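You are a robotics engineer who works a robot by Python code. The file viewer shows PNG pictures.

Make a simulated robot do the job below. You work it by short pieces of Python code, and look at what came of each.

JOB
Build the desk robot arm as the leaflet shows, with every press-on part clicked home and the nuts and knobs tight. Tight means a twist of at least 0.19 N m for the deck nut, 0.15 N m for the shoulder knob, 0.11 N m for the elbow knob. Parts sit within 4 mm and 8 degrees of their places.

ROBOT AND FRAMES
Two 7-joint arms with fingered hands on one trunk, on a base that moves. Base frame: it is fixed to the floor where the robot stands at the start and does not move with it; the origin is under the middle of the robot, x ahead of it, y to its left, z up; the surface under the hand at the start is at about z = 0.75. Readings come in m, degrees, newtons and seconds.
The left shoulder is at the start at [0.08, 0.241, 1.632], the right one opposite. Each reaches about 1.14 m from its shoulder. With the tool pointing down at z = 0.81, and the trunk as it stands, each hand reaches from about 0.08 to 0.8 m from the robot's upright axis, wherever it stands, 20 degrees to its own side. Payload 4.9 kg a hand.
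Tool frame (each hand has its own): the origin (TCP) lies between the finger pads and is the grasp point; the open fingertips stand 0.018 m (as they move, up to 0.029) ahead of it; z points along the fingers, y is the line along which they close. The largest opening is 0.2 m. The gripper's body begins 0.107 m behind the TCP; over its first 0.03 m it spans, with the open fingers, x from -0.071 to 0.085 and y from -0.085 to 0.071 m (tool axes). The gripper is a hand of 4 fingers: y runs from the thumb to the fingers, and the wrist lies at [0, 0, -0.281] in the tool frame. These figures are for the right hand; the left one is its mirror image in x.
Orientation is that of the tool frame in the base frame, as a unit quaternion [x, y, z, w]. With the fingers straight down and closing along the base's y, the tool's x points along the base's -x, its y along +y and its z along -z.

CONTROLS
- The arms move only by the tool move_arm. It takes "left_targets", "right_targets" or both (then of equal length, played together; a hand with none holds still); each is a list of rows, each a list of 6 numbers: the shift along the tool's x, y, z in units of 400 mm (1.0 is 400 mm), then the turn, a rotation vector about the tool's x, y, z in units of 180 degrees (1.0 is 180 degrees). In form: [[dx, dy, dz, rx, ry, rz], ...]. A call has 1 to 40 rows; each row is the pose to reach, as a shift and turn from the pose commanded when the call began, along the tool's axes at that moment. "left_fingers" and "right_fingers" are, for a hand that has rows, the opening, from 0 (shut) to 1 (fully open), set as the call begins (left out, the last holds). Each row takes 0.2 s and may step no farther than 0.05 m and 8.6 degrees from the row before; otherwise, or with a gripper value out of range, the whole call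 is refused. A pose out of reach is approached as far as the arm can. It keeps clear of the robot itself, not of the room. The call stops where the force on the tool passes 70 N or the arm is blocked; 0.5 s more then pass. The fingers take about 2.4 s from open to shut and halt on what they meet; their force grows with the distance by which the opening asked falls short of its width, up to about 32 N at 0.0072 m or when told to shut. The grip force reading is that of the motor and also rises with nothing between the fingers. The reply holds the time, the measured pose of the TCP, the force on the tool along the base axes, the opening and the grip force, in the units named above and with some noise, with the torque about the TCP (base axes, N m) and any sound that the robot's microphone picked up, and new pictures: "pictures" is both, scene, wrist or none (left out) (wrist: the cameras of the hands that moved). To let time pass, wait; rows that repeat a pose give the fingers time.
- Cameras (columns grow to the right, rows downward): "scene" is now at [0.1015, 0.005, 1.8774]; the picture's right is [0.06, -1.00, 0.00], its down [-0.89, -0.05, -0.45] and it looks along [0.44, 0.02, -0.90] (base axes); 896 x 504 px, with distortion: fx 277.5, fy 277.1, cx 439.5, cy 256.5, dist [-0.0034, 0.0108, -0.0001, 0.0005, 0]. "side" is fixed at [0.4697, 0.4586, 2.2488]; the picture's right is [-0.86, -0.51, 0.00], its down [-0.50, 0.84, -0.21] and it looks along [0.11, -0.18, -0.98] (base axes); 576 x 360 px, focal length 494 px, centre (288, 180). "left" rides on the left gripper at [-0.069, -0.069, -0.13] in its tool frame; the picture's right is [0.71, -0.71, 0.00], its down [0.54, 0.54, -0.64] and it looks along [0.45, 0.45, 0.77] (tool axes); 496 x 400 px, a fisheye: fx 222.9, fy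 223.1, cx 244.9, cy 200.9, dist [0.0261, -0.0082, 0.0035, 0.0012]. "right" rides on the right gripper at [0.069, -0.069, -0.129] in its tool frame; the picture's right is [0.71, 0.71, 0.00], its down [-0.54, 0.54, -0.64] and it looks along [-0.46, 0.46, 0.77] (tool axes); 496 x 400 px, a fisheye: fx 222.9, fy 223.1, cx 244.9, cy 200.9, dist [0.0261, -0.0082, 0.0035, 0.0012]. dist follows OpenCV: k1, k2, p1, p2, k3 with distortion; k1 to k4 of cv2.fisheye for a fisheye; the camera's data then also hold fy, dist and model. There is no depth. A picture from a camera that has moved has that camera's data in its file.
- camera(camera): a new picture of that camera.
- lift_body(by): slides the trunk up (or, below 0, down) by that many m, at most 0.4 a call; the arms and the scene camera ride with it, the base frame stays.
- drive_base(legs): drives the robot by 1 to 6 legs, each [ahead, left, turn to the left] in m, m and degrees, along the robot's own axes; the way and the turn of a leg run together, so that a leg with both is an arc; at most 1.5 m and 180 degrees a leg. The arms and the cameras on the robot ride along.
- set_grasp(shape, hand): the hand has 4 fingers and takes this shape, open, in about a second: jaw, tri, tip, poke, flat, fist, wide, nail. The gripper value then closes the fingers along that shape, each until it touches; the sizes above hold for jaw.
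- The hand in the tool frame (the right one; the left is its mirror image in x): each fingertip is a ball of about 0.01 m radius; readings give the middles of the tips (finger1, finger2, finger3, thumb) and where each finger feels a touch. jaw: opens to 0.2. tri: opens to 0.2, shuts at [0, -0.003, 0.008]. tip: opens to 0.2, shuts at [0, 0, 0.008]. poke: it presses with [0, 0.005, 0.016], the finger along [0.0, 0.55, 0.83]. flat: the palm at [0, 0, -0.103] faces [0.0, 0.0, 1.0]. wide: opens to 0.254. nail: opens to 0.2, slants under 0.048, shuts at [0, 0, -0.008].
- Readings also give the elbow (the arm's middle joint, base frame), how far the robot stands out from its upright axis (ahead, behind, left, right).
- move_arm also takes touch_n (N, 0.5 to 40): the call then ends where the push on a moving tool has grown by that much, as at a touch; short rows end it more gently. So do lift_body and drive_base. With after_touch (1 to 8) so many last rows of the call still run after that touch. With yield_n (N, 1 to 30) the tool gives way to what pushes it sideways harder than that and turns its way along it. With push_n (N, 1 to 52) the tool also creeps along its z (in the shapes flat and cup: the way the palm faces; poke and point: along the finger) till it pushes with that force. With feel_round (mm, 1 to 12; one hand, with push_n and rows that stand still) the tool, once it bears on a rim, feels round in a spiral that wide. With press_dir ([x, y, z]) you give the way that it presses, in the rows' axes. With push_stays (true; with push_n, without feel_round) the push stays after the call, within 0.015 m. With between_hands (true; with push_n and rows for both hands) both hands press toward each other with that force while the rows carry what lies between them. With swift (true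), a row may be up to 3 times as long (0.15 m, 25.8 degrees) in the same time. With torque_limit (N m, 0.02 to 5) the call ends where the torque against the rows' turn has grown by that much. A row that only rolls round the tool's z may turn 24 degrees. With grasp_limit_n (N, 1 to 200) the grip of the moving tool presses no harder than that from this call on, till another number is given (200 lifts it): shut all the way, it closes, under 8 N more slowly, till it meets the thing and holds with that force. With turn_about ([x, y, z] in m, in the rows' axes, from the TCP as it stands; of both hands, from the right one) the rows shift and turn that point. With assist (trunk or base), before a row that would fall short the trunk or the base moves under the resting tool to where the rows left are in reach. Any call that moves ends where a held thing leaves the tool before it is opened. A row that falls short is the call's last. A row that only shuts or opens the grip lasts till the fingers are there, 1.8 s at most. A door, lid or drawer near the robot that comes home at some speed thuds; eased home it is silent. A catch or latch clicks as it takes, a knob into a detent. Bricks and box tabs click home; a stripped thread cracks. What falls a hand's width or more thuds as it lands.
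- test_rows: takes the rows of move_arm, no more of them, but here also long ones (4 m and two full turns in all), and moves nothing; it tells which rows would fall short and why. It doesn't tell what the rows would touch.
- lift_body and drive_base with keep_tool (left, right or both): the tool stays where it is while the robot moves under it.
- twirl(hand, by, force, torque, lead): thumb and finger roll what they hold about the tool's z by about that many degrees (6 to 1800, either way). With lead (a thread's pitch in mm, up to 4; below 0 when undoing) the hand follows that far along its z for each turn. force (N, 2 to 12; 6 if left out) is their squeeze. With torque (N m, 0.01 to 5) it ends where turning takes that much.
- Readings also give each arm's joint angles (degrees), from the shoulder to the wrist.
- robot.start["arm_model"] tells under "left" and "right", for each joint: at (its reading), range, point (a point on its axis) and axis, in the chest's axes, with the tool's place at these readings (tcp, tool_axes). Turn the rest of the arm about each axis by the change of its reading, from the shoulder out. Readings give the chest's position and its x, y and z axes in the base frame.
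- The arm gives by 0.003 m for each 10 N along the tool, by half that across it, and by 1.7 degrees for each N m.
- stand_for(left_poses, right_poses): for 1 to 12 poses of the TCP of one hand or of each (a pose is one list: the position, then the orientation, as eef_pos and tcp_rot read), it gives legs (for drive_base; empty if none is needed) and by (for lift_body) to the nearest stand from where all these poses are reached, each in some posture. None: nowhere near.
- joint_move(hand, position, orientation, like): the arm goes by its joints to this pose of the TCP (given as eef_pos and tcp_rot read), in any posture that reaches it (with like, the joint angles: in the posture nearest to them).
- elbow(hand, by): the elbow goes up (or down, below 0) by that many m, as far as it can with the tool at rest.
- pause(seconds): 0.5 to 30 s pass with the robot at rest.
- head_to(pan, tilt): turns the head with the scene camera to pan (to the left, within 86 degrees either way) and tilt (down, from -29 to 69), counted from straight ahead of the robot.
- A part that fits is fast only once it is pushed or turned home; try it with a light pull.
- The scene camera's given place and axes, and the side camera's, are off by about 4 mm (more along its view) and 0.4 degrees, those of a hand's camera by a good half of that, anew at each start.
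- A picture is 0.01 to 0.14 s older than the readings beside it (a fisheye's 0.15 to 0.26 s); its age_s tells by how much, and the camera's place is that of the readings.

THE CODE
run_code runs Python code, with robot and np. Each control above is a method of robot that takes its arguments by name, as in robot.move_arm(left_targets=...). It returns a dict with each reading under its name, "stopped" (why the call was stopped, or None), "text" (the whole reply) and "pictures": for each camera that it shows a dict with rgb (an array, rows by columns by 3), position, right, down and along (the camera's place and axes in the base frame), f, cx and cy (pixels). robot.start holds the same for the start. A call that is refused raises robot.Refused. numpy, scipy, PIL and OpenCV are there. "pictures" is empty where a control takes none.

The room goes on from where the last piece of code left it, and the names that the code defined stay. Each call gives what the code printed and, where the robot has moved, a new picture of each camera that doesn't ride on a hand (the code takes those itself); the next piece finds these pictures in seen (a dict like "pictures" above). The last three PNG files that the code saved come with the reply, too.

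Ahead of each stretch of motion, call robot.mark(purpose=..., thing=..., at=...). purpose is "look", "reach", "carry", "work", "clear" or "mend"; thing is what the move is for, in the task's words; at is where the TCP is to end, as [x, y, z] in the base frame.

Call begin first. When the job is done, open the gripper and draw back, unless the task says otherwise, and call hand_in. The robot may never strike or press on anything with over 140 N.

Request:
begin()

```text
The code runs in /workdir/runs/start0.
t: 0.0
left_eef_pos: [0.6634, 0.3926, 1.0944]
left_tcp_rot: [0.0, 1.0, 0.0, -0.001]
left_force: [-1.2, 0.5, -0.2]
left_moment: [0.01, -0.02, -0.01]
left_opening: 0.2
left_grip_force: 0.0
left_shape: jaw
left_fingertips: [[-0.11, 0.0, 0.0085], [0.0004, 0.1102, 0.0081], [0.1095, -0.0001, 0.0078], [0.0006, -0.1096, 0.0086]]
left_joint angles: [1.4, 23.1, 17.3, 93.8, -7.4, -115.6, 69.3]
left_elbow: [0.2886, 0.2618, 1.2378]
right_eef_pos: [0.673, -0.0708, 1.0786]
right_tcp_rot: [0.0, 1.0, -0.001, -0.001]
right_force: [1.2, -0.5, -0.8]
right_moment: [0.0, -0.04, -0.01]
right_opening: 0.2001
right_grip_force: 0.0
right_shape: jaw
right_fingertips: [[0.1093, 0.0005, 0.0083], [-0.0007, 0.1084, 0.0081], [-0.11, -0.0003, 0.0079], [-0.0003, -0.1098, 0.0085]]
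right_joint angles: [3.9, 25.5, -27.3, 89.7, 12.2, -112.0, -64.3]
right_elbow: [0.3056, -0.2361, 1.2445]
trunk travel left (down, up): [-0.65, 0.19]
robot x, y, heading: [-0.0024, -0.0025, -0.2]
stands out: [0.794, 0.3, 0.513, 0.323]
chest position: [0.0069, 0.0011, 1.6327]
chest axes: [[1.0, 0.0, -0.0044], [0.0, 1.0, -0.0007], [0.0044, 0.0007, 1.0]]
head pan, tilt: [3.2, 63.3]
at 0 s; pictures: scene, side
```

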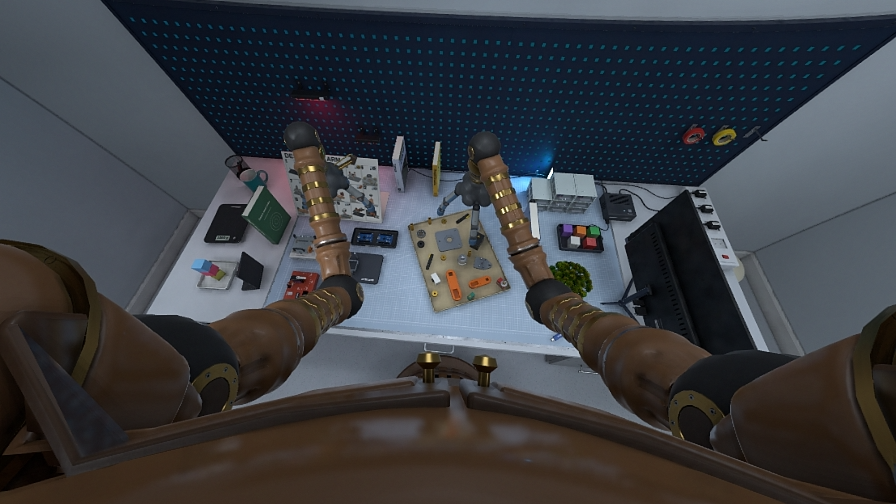

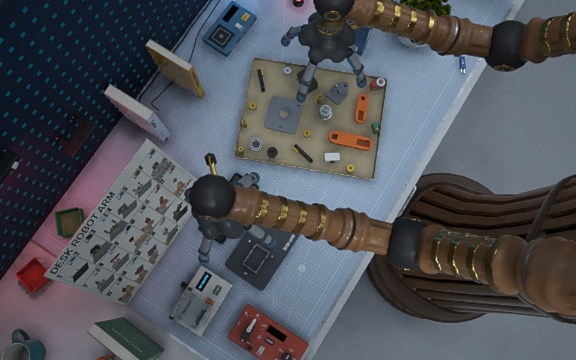

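```python
from PIL import Image
import cv2, os, json
print(os.getcwd())
print(robot.start.keys())
def save(p, name, scale=1, crop=None):
    im = p['rgb'] if isinstance(p, dict) else p
    im = np.asarray(im)
    if crop is not None:
        x0,y0,x1,y1 = crop
        im = im[y0:y1, x0:x1]
    if scale!=1:
        im = cv2.resize(im, None, fx=scale, fy=scale, interpolation=cv2.INTER_CUBIC)
    Image.fromarray(im).save(name)
pics={}
for c in ['left','right','side','scene']:
    r = robot.camera(camera=c)
    pics[c]=r['pictures'][c]
    print(c, {k:v for k,v in pics[c].items() if k!='rgb'})
save(pics['left'],'l.png',2.5)
save(pics['right'],'r.png',2.5)
save(pics['side'],'s.png',2.5)
print(robot.start['arm_model'])
```

```text
/workdir/runs/start0
dict_keys(['stopped', 'text', 't', 'left_eef_pos', 'left_tcp_rot', 'left_force', 'left_moment', 'left_opening', 'left_grip_force', 'left_shape', 'left_fingertips', 'left_joint angles', 'left_elbow', 'right_eef_pos', 'right_tcp_rot', 'right_force', 'right_moment', 'right_opening', 'right_grip_force', 'right_shape', 'right_fingertips', 'right_joint angles', 'right_elbow', 'trunk travel left (down, up)', 'robot x, y, heading', 'stands out', 'chest position', 'chest axes', 'head pan, tilt', 'pictures', 'arm_model'])
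left {'position': array([0.733 , 0.3205, 1.2235]), 'right': array([-7.067e-01, -7.075e-01,  6.000e-04]), 'down': array([-0.5415,  0.5415,  0.643 ]), 'along': array([-0.4552,  0.4541, -0.7658]), 'f': 222.9, 'cx': 244.9, 'cy': 200.9, 'fy': 223.1, 'dist': array([ 0.0261, -0.0082,  0.0035,  0.0012]), 'model': 'fisheye', 'age_s': 0.234}
right {'position': array([ 0.6034, -0.1409,  1.2068]), 'right': array([-0.706 ,  0.7082,  0.0013]), 'down': array([0.5433, 0.5406, 0.6423]), 'along': array([ 0.4542,  0.4542, -0.7664]), 'f': 222.9, 'cx': 244.9, 'cy': 200.9, 'fy': 223.1, 'dist': array([ 0.0261, -0.0082,  0.0035,  0.0012]), 'model': 'fisheye', 'age_s': 0.211}
side {'position': array([0.4697, 0.4586, 2.2488]), 'right': array([-0.8602, -0.5099,  0.    ]), 'down': array([-0.4986,  0.841 , -0.2099]), 'along': array([ 0.107 , -0.1806, -0.9777]), 'f': 494.5, 'cx': 288.0, 'cy': 180.0, 'age_s': 0.107}
scene {'position': array([0.1015, 0.005 , 1.8774]), 'right': array([ 5.670e-02, -9.984e-01,  5.000e-04]), 'down': array([-0.8938, -0.051 , -0.4455]), 'along': array([ 0.4448,  0.0248, -0.8953]), 'f': 277.5, 'cx': 439.5, 'cy': 256.5, 'fy': 277.1, 'dist': array([-0.0034,  0.0108, -0.0001,  0.0005,  0.    ]), 'model': 'radial', 'age_s': 0.118}
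{'left': {'at': [1.42, 23.08, 17.33, 93.78, -7.37, -115.55, 69.34], 'range': [[-107.0, 107.0], [-66.0, 124.0], [-147.0, 147.0], [2.0, 147.0], [-164.0, 164.0], [-115.0, 115.0], [-172.0, 172.0]], 'point': [[0.0723, 0.2397, 0.111], [0.0728, 0.2398, 0.0006], [0.1259, 0.2412, -0.1225], [0.2858, 0.2576, -0.3943], [0.4157, 0.3009, -0.3734], [0.6517, 0.3902, -0.2504], [0.6522, 0.3902, -0.3204]], 'axis': [[-0.0044, -0.0007, 1.0], [0.0248, -0.9997, -0.0006], [-0.3959, -0.0104, 0.9182], [0.2971, -0.9476, 0.1174], [-0.8409, -0.3179, -0.4379], [0.3526, -0.9358, 0.0021], [-0.0076, -0.0006, 1.0]], 'slides': [False, False, False, False, False, False, False], 'tcp': [0.6538, 0.3903, -0.5311], 'tool_axes': [[-1.0, 0.0001, -0.0076], [0.0001, 1.0, 0.0006], [0.0076, 0.0006, -1.0]]}, 'right': {'at': [3.9, 25.46, -27.28, 89.73, 12.19, -112.04, -64.26], 'range': [[-107.0, 107.0], [-66.0, 124.0], [-147.0, 147.0], [2.0, 147.0], [-164.0, 164.0], [-115.0, 115.0], [-172.0, 172.0]], 'point': [[0.0723, -0.2422, 0.1106], [0.0728, -0.2421, 0.0003], [0.1309, -0.246, -0.1206], [0.3008, -0.2383, -0.3866], [0.4285, -0.1864, -0.3736], [0.662, -0.0735, -0.2664], [0.6626, -0.0735, -0.3364]], 'axis': [[0.0044, 0.0007, -1.0], [-0.068, -0.9977, -0.001], [0.4329, -0.0286, -0.901], [0.3514, -0.915, 0.1979], [0.8321, 0.4022, 0.3819], [0.4341, -0.9009, 0.0029], [0.0078, 0.0006, -1.0]], 'slides': [False, False, False, False, False, False, False], 'tcp': [0.6642, -0.0733, -0.5471], 'tool_axes': [[-1.0, 0.0001, -0.0078], [0.0001, 1.0, 0.0006], [0.0078, 0.0006, -1.0]]}}
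at 0 s; pictures: l.png, r.png, s.png
```

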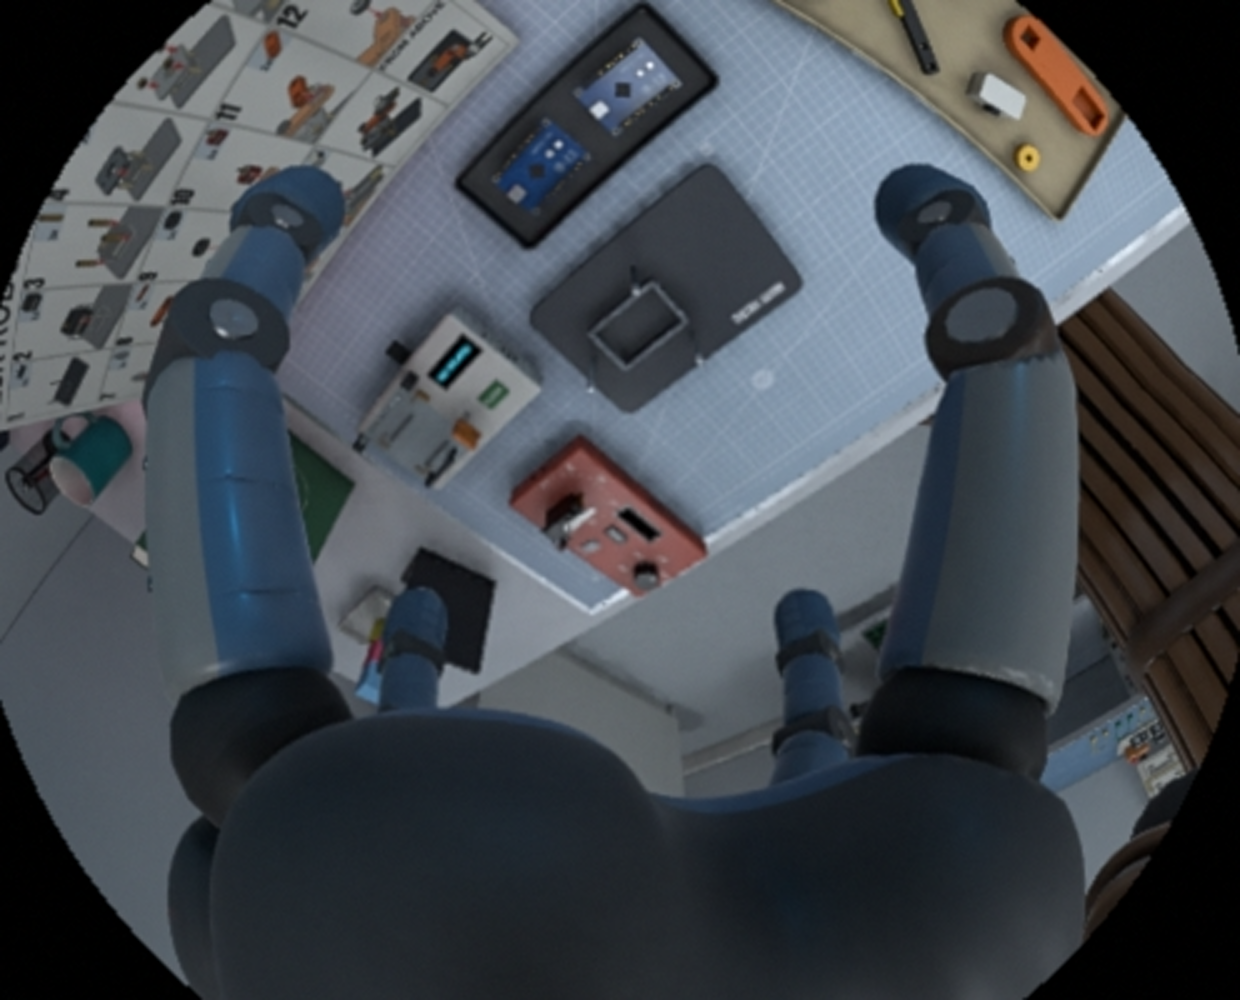

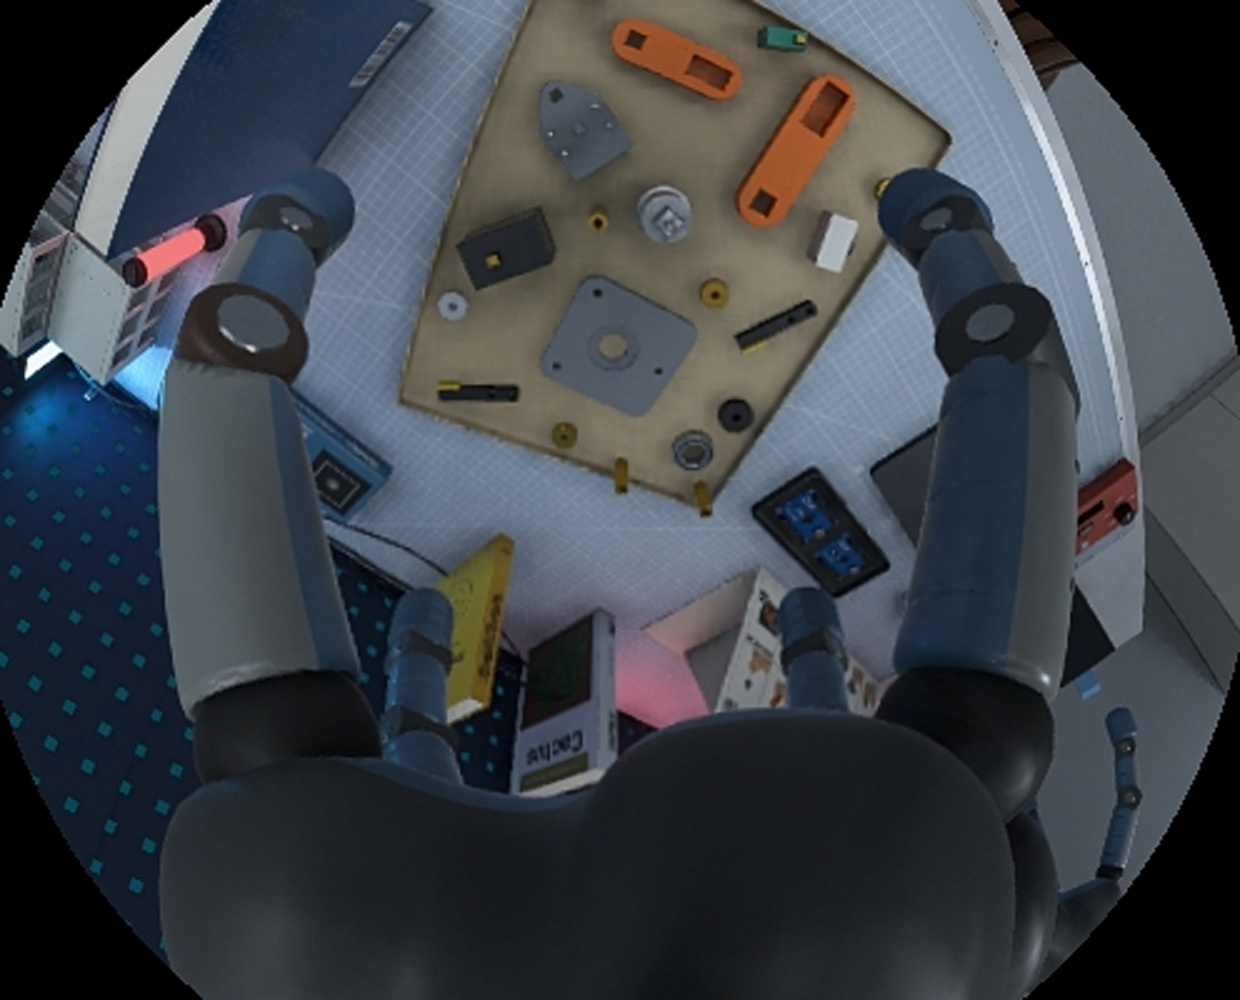

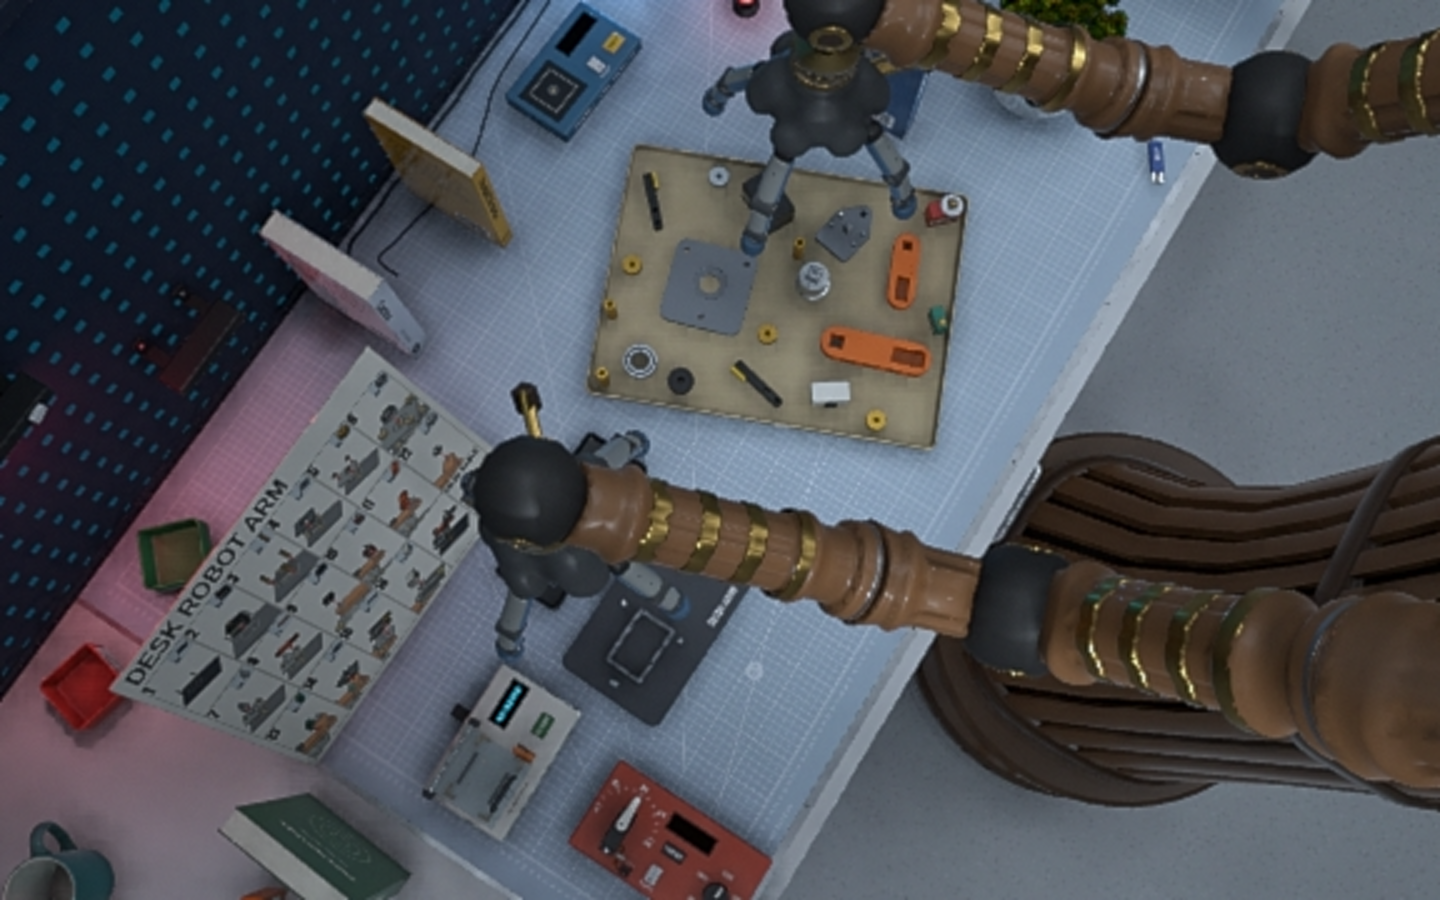

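```python
src = r'''
import numpy as np, cv2
from PIL import Image
from scipy.spatial.transform import Rotation as Rot
def save(p, name, scale=1, crop=None):
    im = p['rgb'] if isinstance(p, dict) else p
    im = np.asarray(im)
    if crop is not None:
        x0,y0,x1,y1 = crop
        im = im[max(y0,0):y1, max(x0,0):x1]
    if scale!=1:
        im = cv2.resize(im, None, fx=scale, fy=scale, interpolation=cv2.INTER_CUBIC)
    Image.fromarray(np.clip(im,0,255).astype(np.uint8)).save(name)
def camR(p):
    R=np.stack([p['right'],p['down'],p['along']],1).astype(float)
    U,_,V=np.linalg.svd(R); return U@V
def proj(p, X):
    X=np.asarray(X,float); sh=X.shape[:-1]
    Y=(X.reshape(-1,3)-p['position'])@camR(p)
    fx=p['f']; fy=p.get('fy',fx); m=p.get('model')
    if m=='fisheye':
        r=np.hypot(Y[:,0],Y[:,1])+1e-12; th=np.arctan2(r,Y[:,2]); k=p['dist']
        td=th*(1+k[0]*th**2+k[1]*th**4+k[2]*th**6+k[3]*th**8)
        x=Y[:,0]/r*td; y=Y[:,1]/r*td
    else:
        x=Y[:,0]/Y[:,2]; y=Y[:,1]/Y[:,2]
        if m=='radial':
            k1,k2,p1,p2,k3=p['dist']; r2=x*x+y*y; c=1+k1*r2+k2*r2**2+k3*r2**3
            x,y=x*c+2*p1*x*y+p2*(r2+2*x*x), y*c+p1*(r2+2*y*y)+2*p2*x*y
    return np.stack([fx*x+p['cx'],fy*y+p['cy']],-1).reshape(sh+(2,))
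def ray(p, uv):
    uv=np.asarray(uv,float); sh=uv.shape[:-1]; uv=uv.reshape(-1,2)
    fx=p['f']; fy=p.get('fy',fx); m=p.get('model')
    x=(uv[:,0]-p['cx'])/fx; y=(uv[:,1]-p['cy'])/fy
    if m=='fisheye':
        td=np.hypot(x,y)+1e-12; th=td.copy(); k=p['dist']
        for _ in range(20): th=td/(1+k[0]*th**2+k[1]*th**4+k[2]*th**6+k[3]*th**8)
        d=np.stack([x/td*np.sin(th),y/td*np.sin(th),np.cos(th)],-1)
    else:
        if m=='radial':
            k1,k2,p1,p2,k3=p['dist']; x0,y0=x.copy(),y.copy()
            for _ in range(20):
                r2=x*x+y*y; c=1+k1*r2+k2*r2**2+k3*r2**3
                x,y=(x0-2*p1*x*y-p2*(r2+2*x*x))/c,(y0-p1*(r2+2*y*y)-2*p2*x*y)/c
        d=np.stack([x,y,np.ones_like(x)],-1); d/=np.linalg.norm(d,axis=1,keepdims=True)
    return (d@camR(p).T).reshape(sh+(3,))
def onz(p, uv, z):
    d=ray(p,uv); t=(z-p['position'][2])/d[...,2]
    return p['position']+d*t[...,None]
def tri(obs):
    A=np.zeros((3,3)); b=np.zeros(3)
    for p,uv in obs:
        d=ray(p,uv); M=np.eye(3)-np.outer(d,d); A+=M; b+=M@p['position']
    X=np.linalg.solve(A,b)
    res=[float(np.linalg.norm(np.cross(ray(p,uv),X-p['position']))) for p,uv in obs]
    return X,res
def plane_view(p, o, ex, ey, w, h, mmpp, interp=cv2.INTER_CUBIC):
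    W=int(round(w/mmpp*1000)); H=int(round(h/mmpp*1000))
    u,v=np.meshgrid(np.arange(W)*mmpp/1000,np.arange(H)*mmpp/1000)
    X=np.asarray(o)+u[...,None]*np.asarray(ex)+v[...,None]*np.asarray(ey)
    uv=proj(p,X).astype(np.float32)
    return cv2.remap(np.asarray(p['rgb']),uv[...,0],uv[...,1],interp)
'''
open('lib.py','w').write(src); exec(src)
def snap(cam,n=6):
    ps=[robot.camera(camera=cam)['pictures'][cam] for _ in range(n)]
    p=dict(ps[-1]); p['rgb']=np.mean([q['rgb'].astype(np.float32) for q in ps],0).astype(np.float32)
    for k in ['position','right','down','along']: p[k]=np.mean([q[k] for q in ps],0)
    return p
P0={c:snap(c,8) for c in ['left','right','side','scene']}
r=robot.camera(camera='side'); print(r['text'][:200])
save(P0['scene'],'sc.png',5,(270,130,530,330))
save(P0['side'],'s.png',8,(225,50,395,190))
save(P0['right'],'r.png',6,(150,0,390,215))
```

```text
taken
at 0 s; pictures: sc.png, s.png, r.png
```

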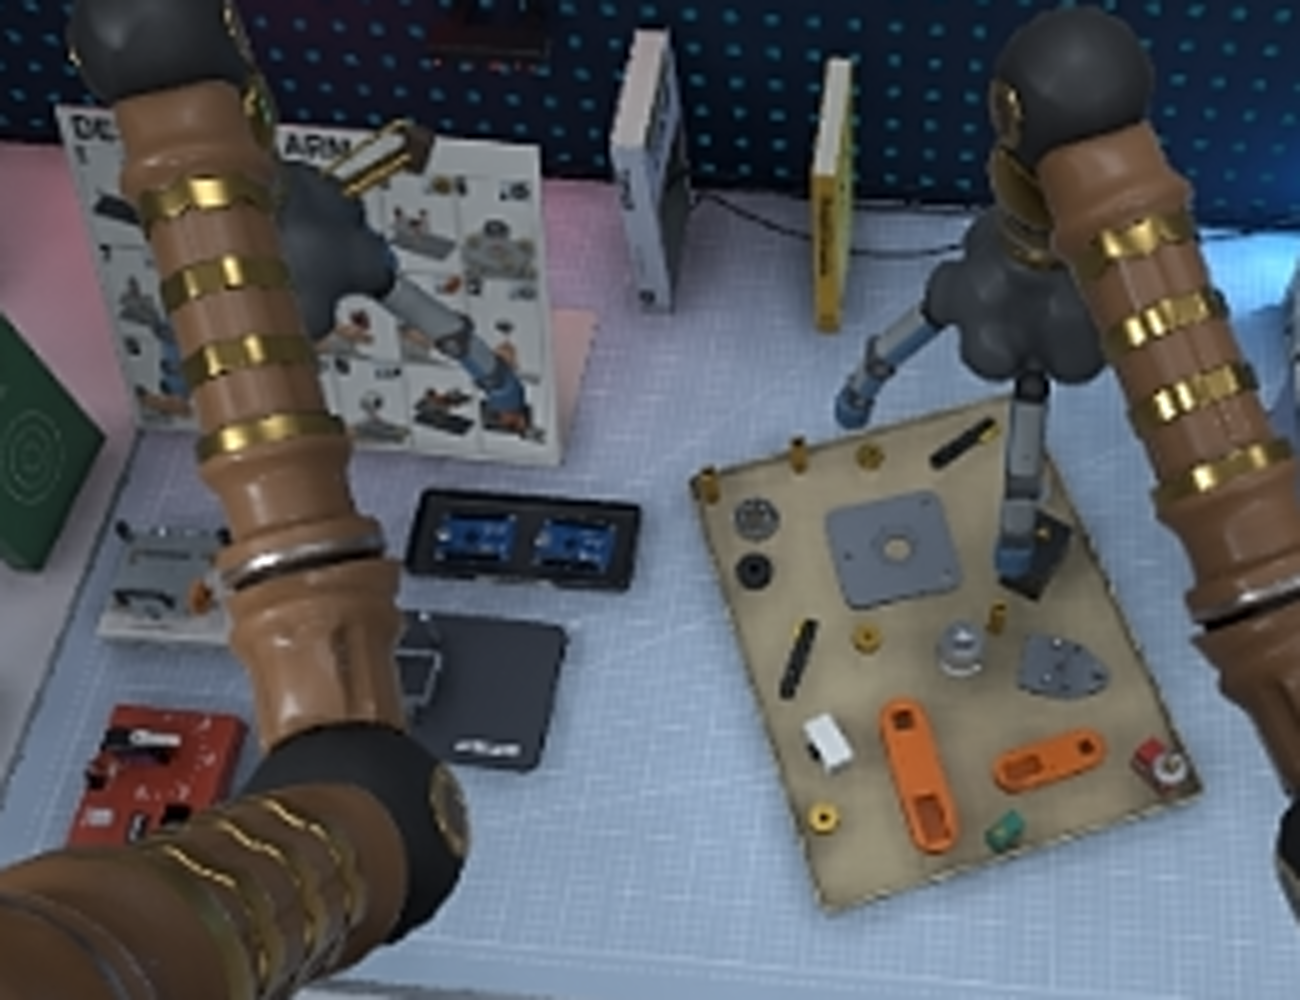

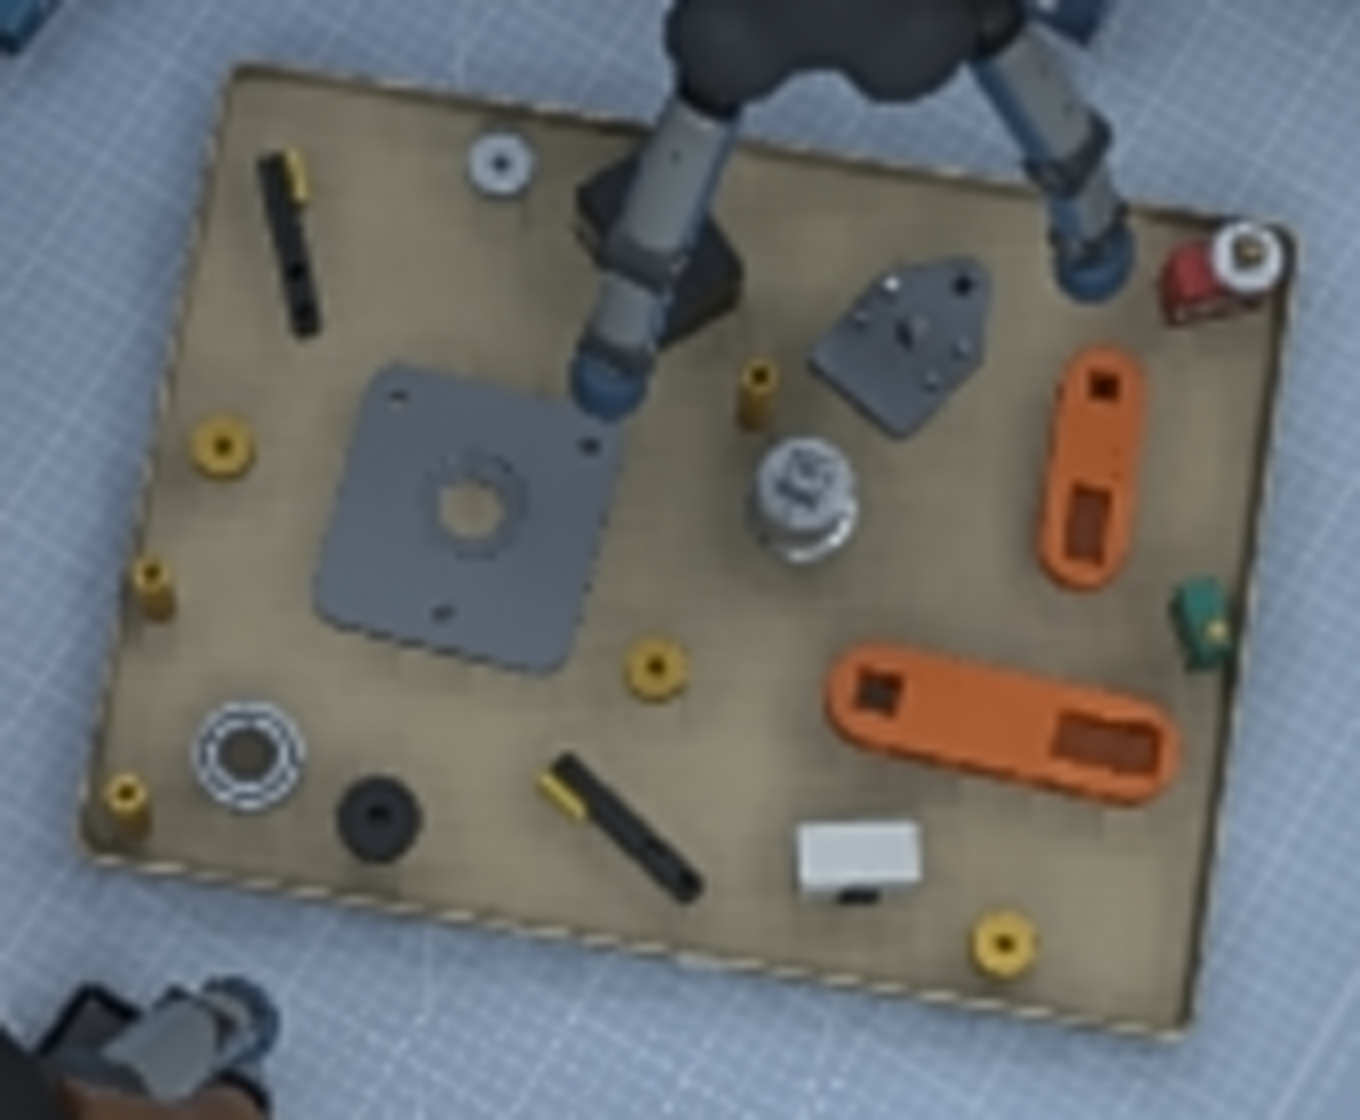

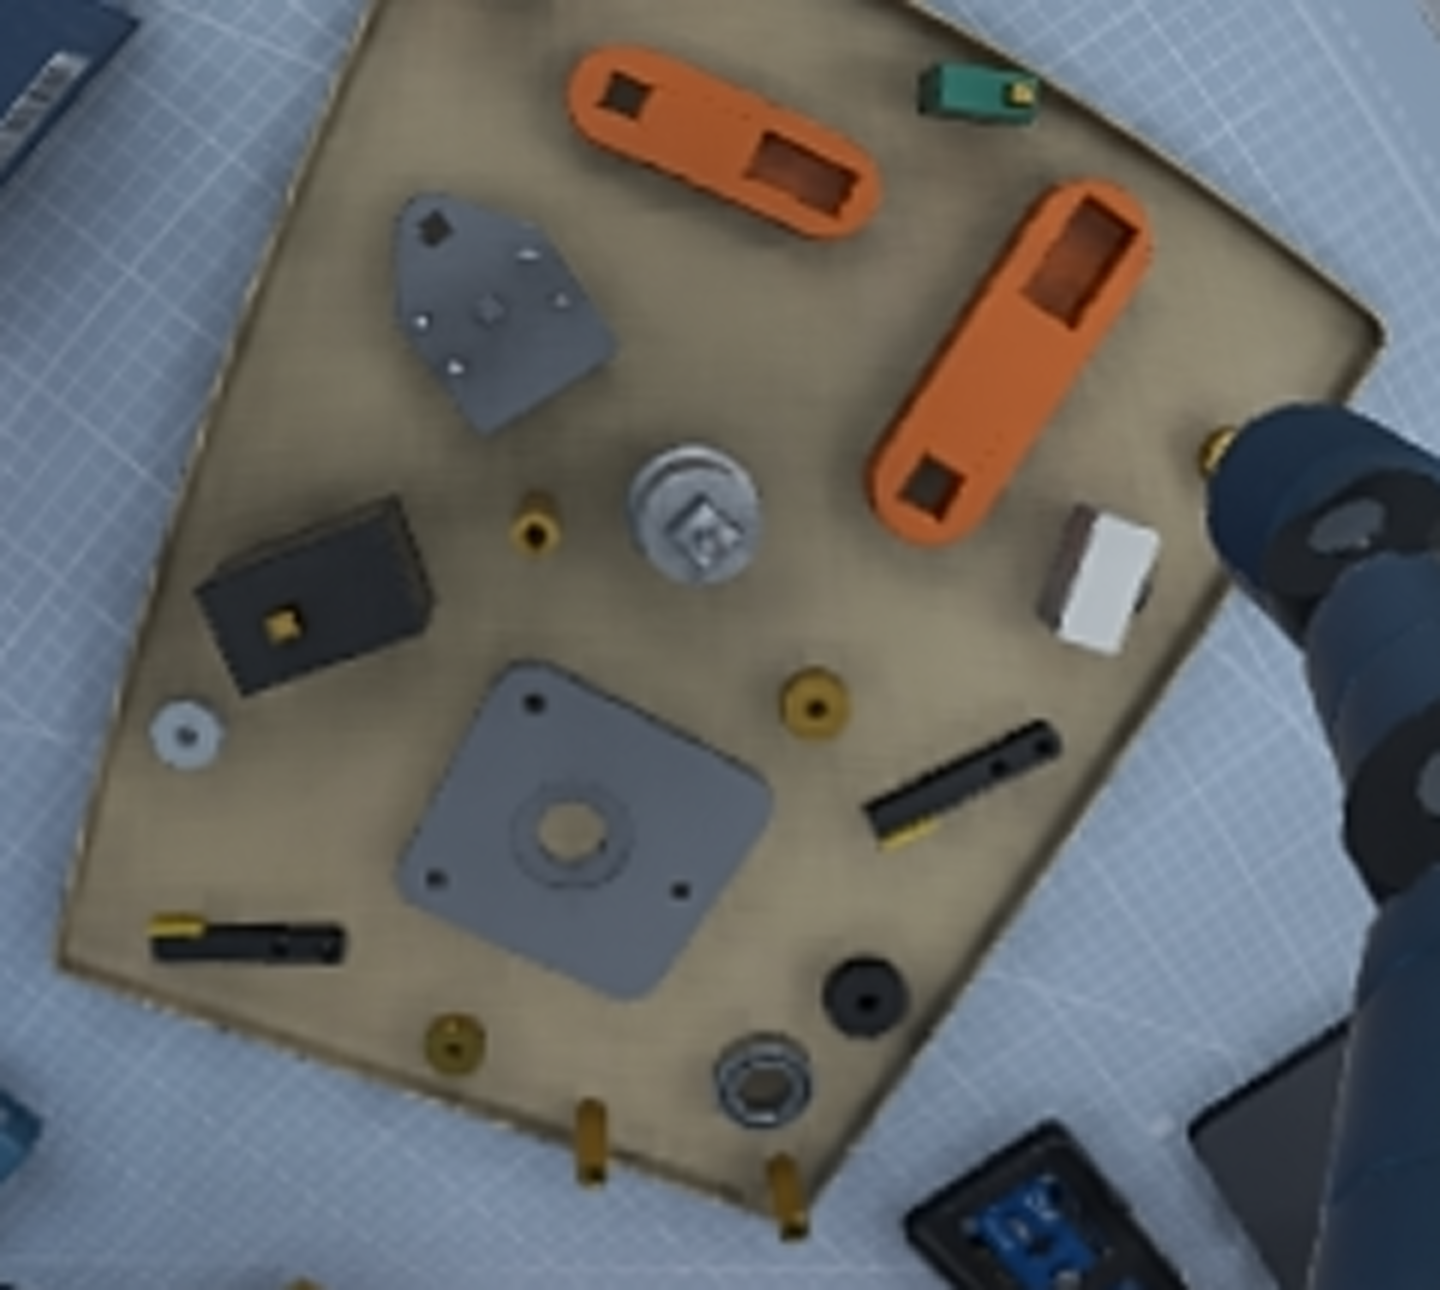

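```python
def cr(u,v,s,x0,y0): return np.array([(u+0.5)/s-0.5+x0,(v+0.5)/s-0.5+y0])
sc=P0['scene']; sd=P0['side']
TL,r1=tri([(sc,cr(56,106,5,270,130)),(sd,cr(111,690,2.5,0,0))])
TR,r2=tri([(sc,cr(540,146,5,270,130)),(sd,cr(366,346,2.5,0,0))])
BL,r3=tri([(sc,cr(136,428,5,270,130)),(sd,cr(316,764,2.5,0,0))])
BR,r4=tri([(sc,cr(558,464,5,270,130)),(P0['left'],cr(519,40,2.5,0,0))])
print(TL,TR,BL,BR,r1,r2,r3,r4)
ex=(TR-TL); W=np.linalg.norm(ex); ex/=W; ey=(BL-TL); ey-=ex*(ey@ex); H=np.linalg.norm(ey); ey/=H
print(W,H,ex,ey,np.cross(ey,ex))
save(plane_view(sd,TL,ex,ey,W,H,0.3),'a.png')
save(plane_view(P0['left'],TL,ex,ey,W,H,0.3),'b.png')
# tray corners
print(tri([(sc,cr(690,480,5,270,130)),(sd,cr(80,855,8,225,50)),(P0['right'],cr(800,1225,6,150,0))]))
print(tri([(sc,cr(1010,395,5,270,130)),(sd,cr(232,62,8,225,50)),(P0['right'],cr(57,968,6,150,0))]))
print(tri([(sc,cr(826,912,5,270,130)),(sd,cr(1190,1037,8,225,50)),(P0['right'],cr(1388,328,6,150,0))]))
```

```text
[1.00015685 0.74160674 1.00991425] [0.98467469 0.32046862 1.00358547] [0.85145863 0.75004812 0.74567428] [0.82470706 0.32727097 0.75664907] [0.001954311890196782, 0.0019543118901963145] [0.0016096977154376106, 0.0016096977154375761] [0.0009277994958304705, 0.0009277994958305285] [0.0012218013165890785, 0.0012218013165883786]
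0.4214701185925913 0.3033219206909724 [-0.03673371 -0.99921227 -0.01501596] [-0.49011181  0.0311086  -0.87110428] [-0.87088521  0.02463939  0.49086847]
(array([0.81001513, 0.20150829, 0.75988837]), [0.005065509798363125, 0.004553289917076459, 0.006332175891905061])
(array([ 0.9366276 , -0.1099188 ,  0.74967459]), [0.002105479671941806, 0.005170469140972822, 0.003996537604030513])
(array([0.40328291, 0.04423473, 0.76117023]), [0.003798902331726945, 0.005722439385172407, 0.0035597197752995054])
at 0 s; pictures: a.png, b.png
```

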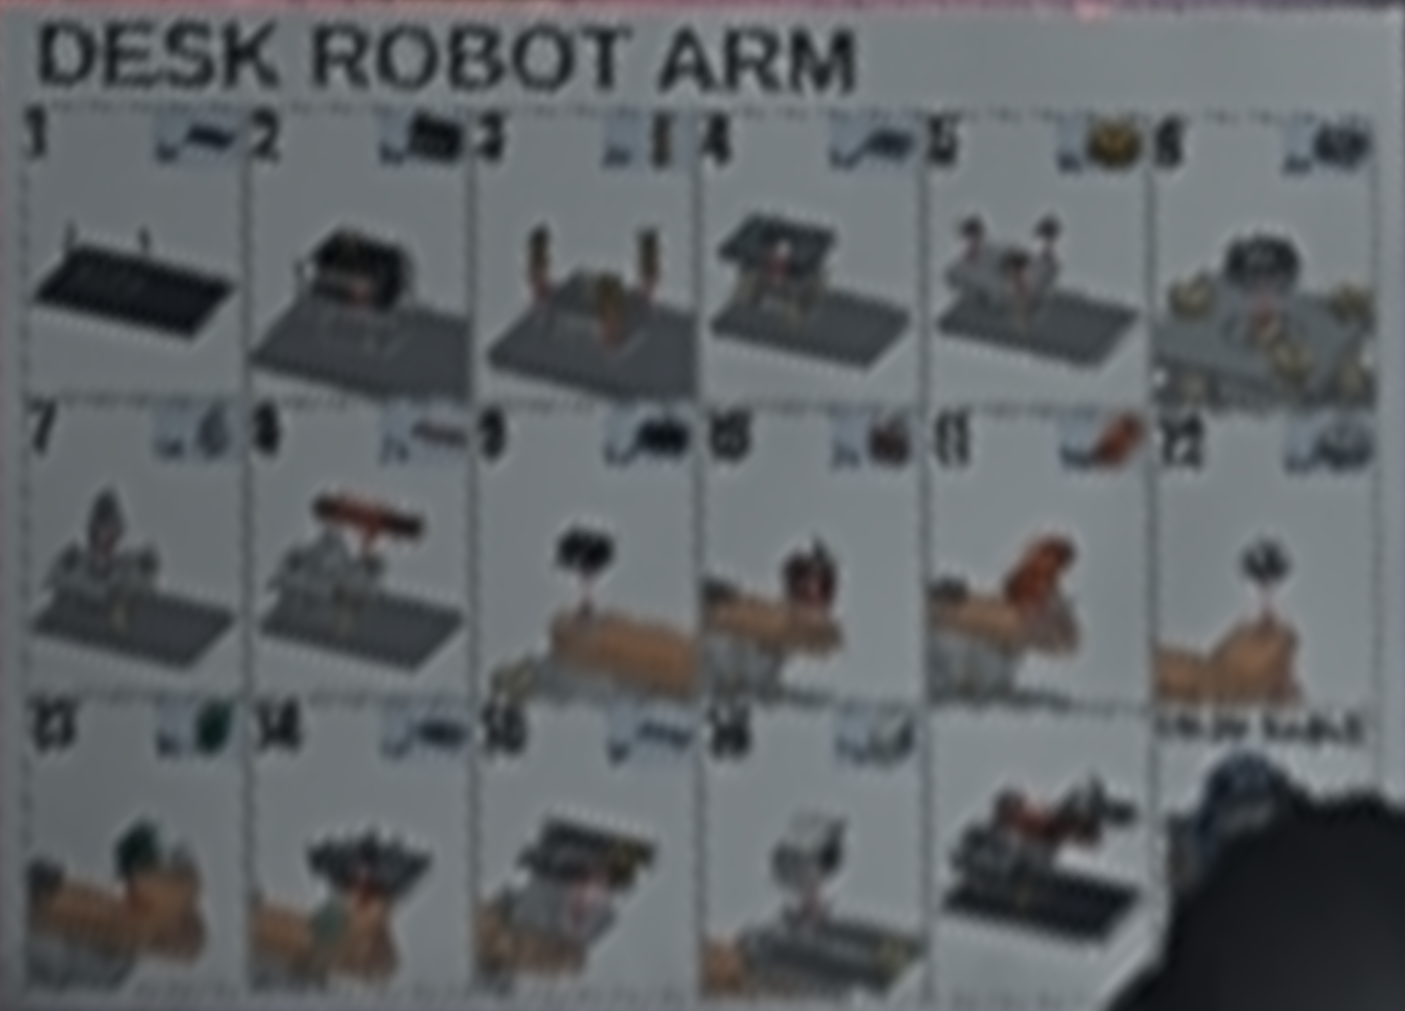

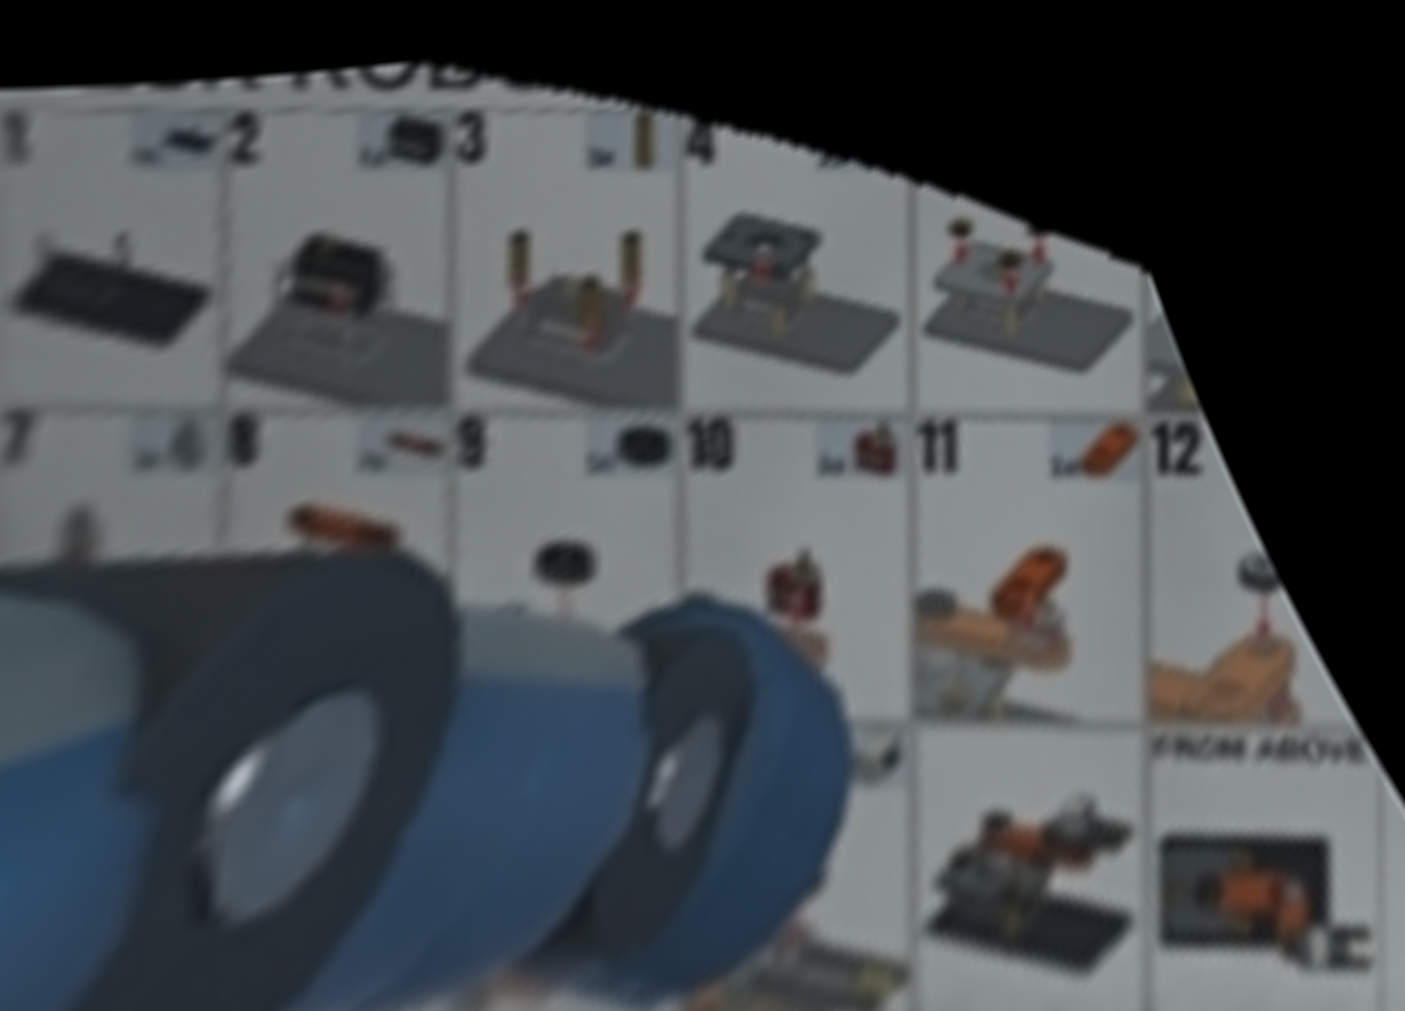

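```python
src2 = r'''
def topview(p, xc, yc, z, w, h, mmpp, grid=0.05, gain=1.0, label=True):
    # picture up = +x, picture right = -y
    o=np.array([xc+h/2,yc+w/2,z]); ex=np.array([0,-1.,0]); ey=np.array([-1.,0,0])
    im=np.clip(plane_view(p,o,ex,ey,w,h,mmpp)*gain,0,255).astype(np.uint8).copy()
    if grid:
        for x in np.arange(np.ceil((xc-h/2)/grid)*grid,xc+h/2,grid):
            v=int(round((o[0]-x)/mmpp*1000)); cv2.line(im,(0,v),(12,v),(255,255,0),1); cv2.putText(im,'%.3f'%x,(14,v+4),0,0.4,(255,255,0),1)
            for y in np.arange(np.ceil((yc-w/2)/grid)*grid,yc+w/2,grid):
                u=int(round((o[1]-y)/mmpp*1000)); cv2.drawMarker(im,(u,v),(0,255,255),cv2.MARKER_CROSS,5,1)
        for y in np.arange(np.ceil((yc-w/2)/grid)*grid,yc+w/2,grid):
            u=int(round((o[1]-y)/mmpp*1000)); cv2.line(im,(u,0),(u,12),(255,255,0),1); cv2.putText(im,'%.3f'%y,(u-18,24),0,0.4,(255,255,0),1)
    return im
'''
open('lib.py','a').write(src2); exec(src2)
save(topview(P0['right'],0.63,0.0,0.755,0.56,0.6,0.5,gain=1.2),'a.png')
save(topview(P0['side'],0.63,0.2,0.755,1.0,0.7,0.7,gain=1.2),'b.png')
save(topview(P0['left'],0.6,0.35,0.755,0.35,0.3,0.3,gain=1.7),'c.png')
```

```text
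at 0 s; pictures: a.png, b.png, c.png
```

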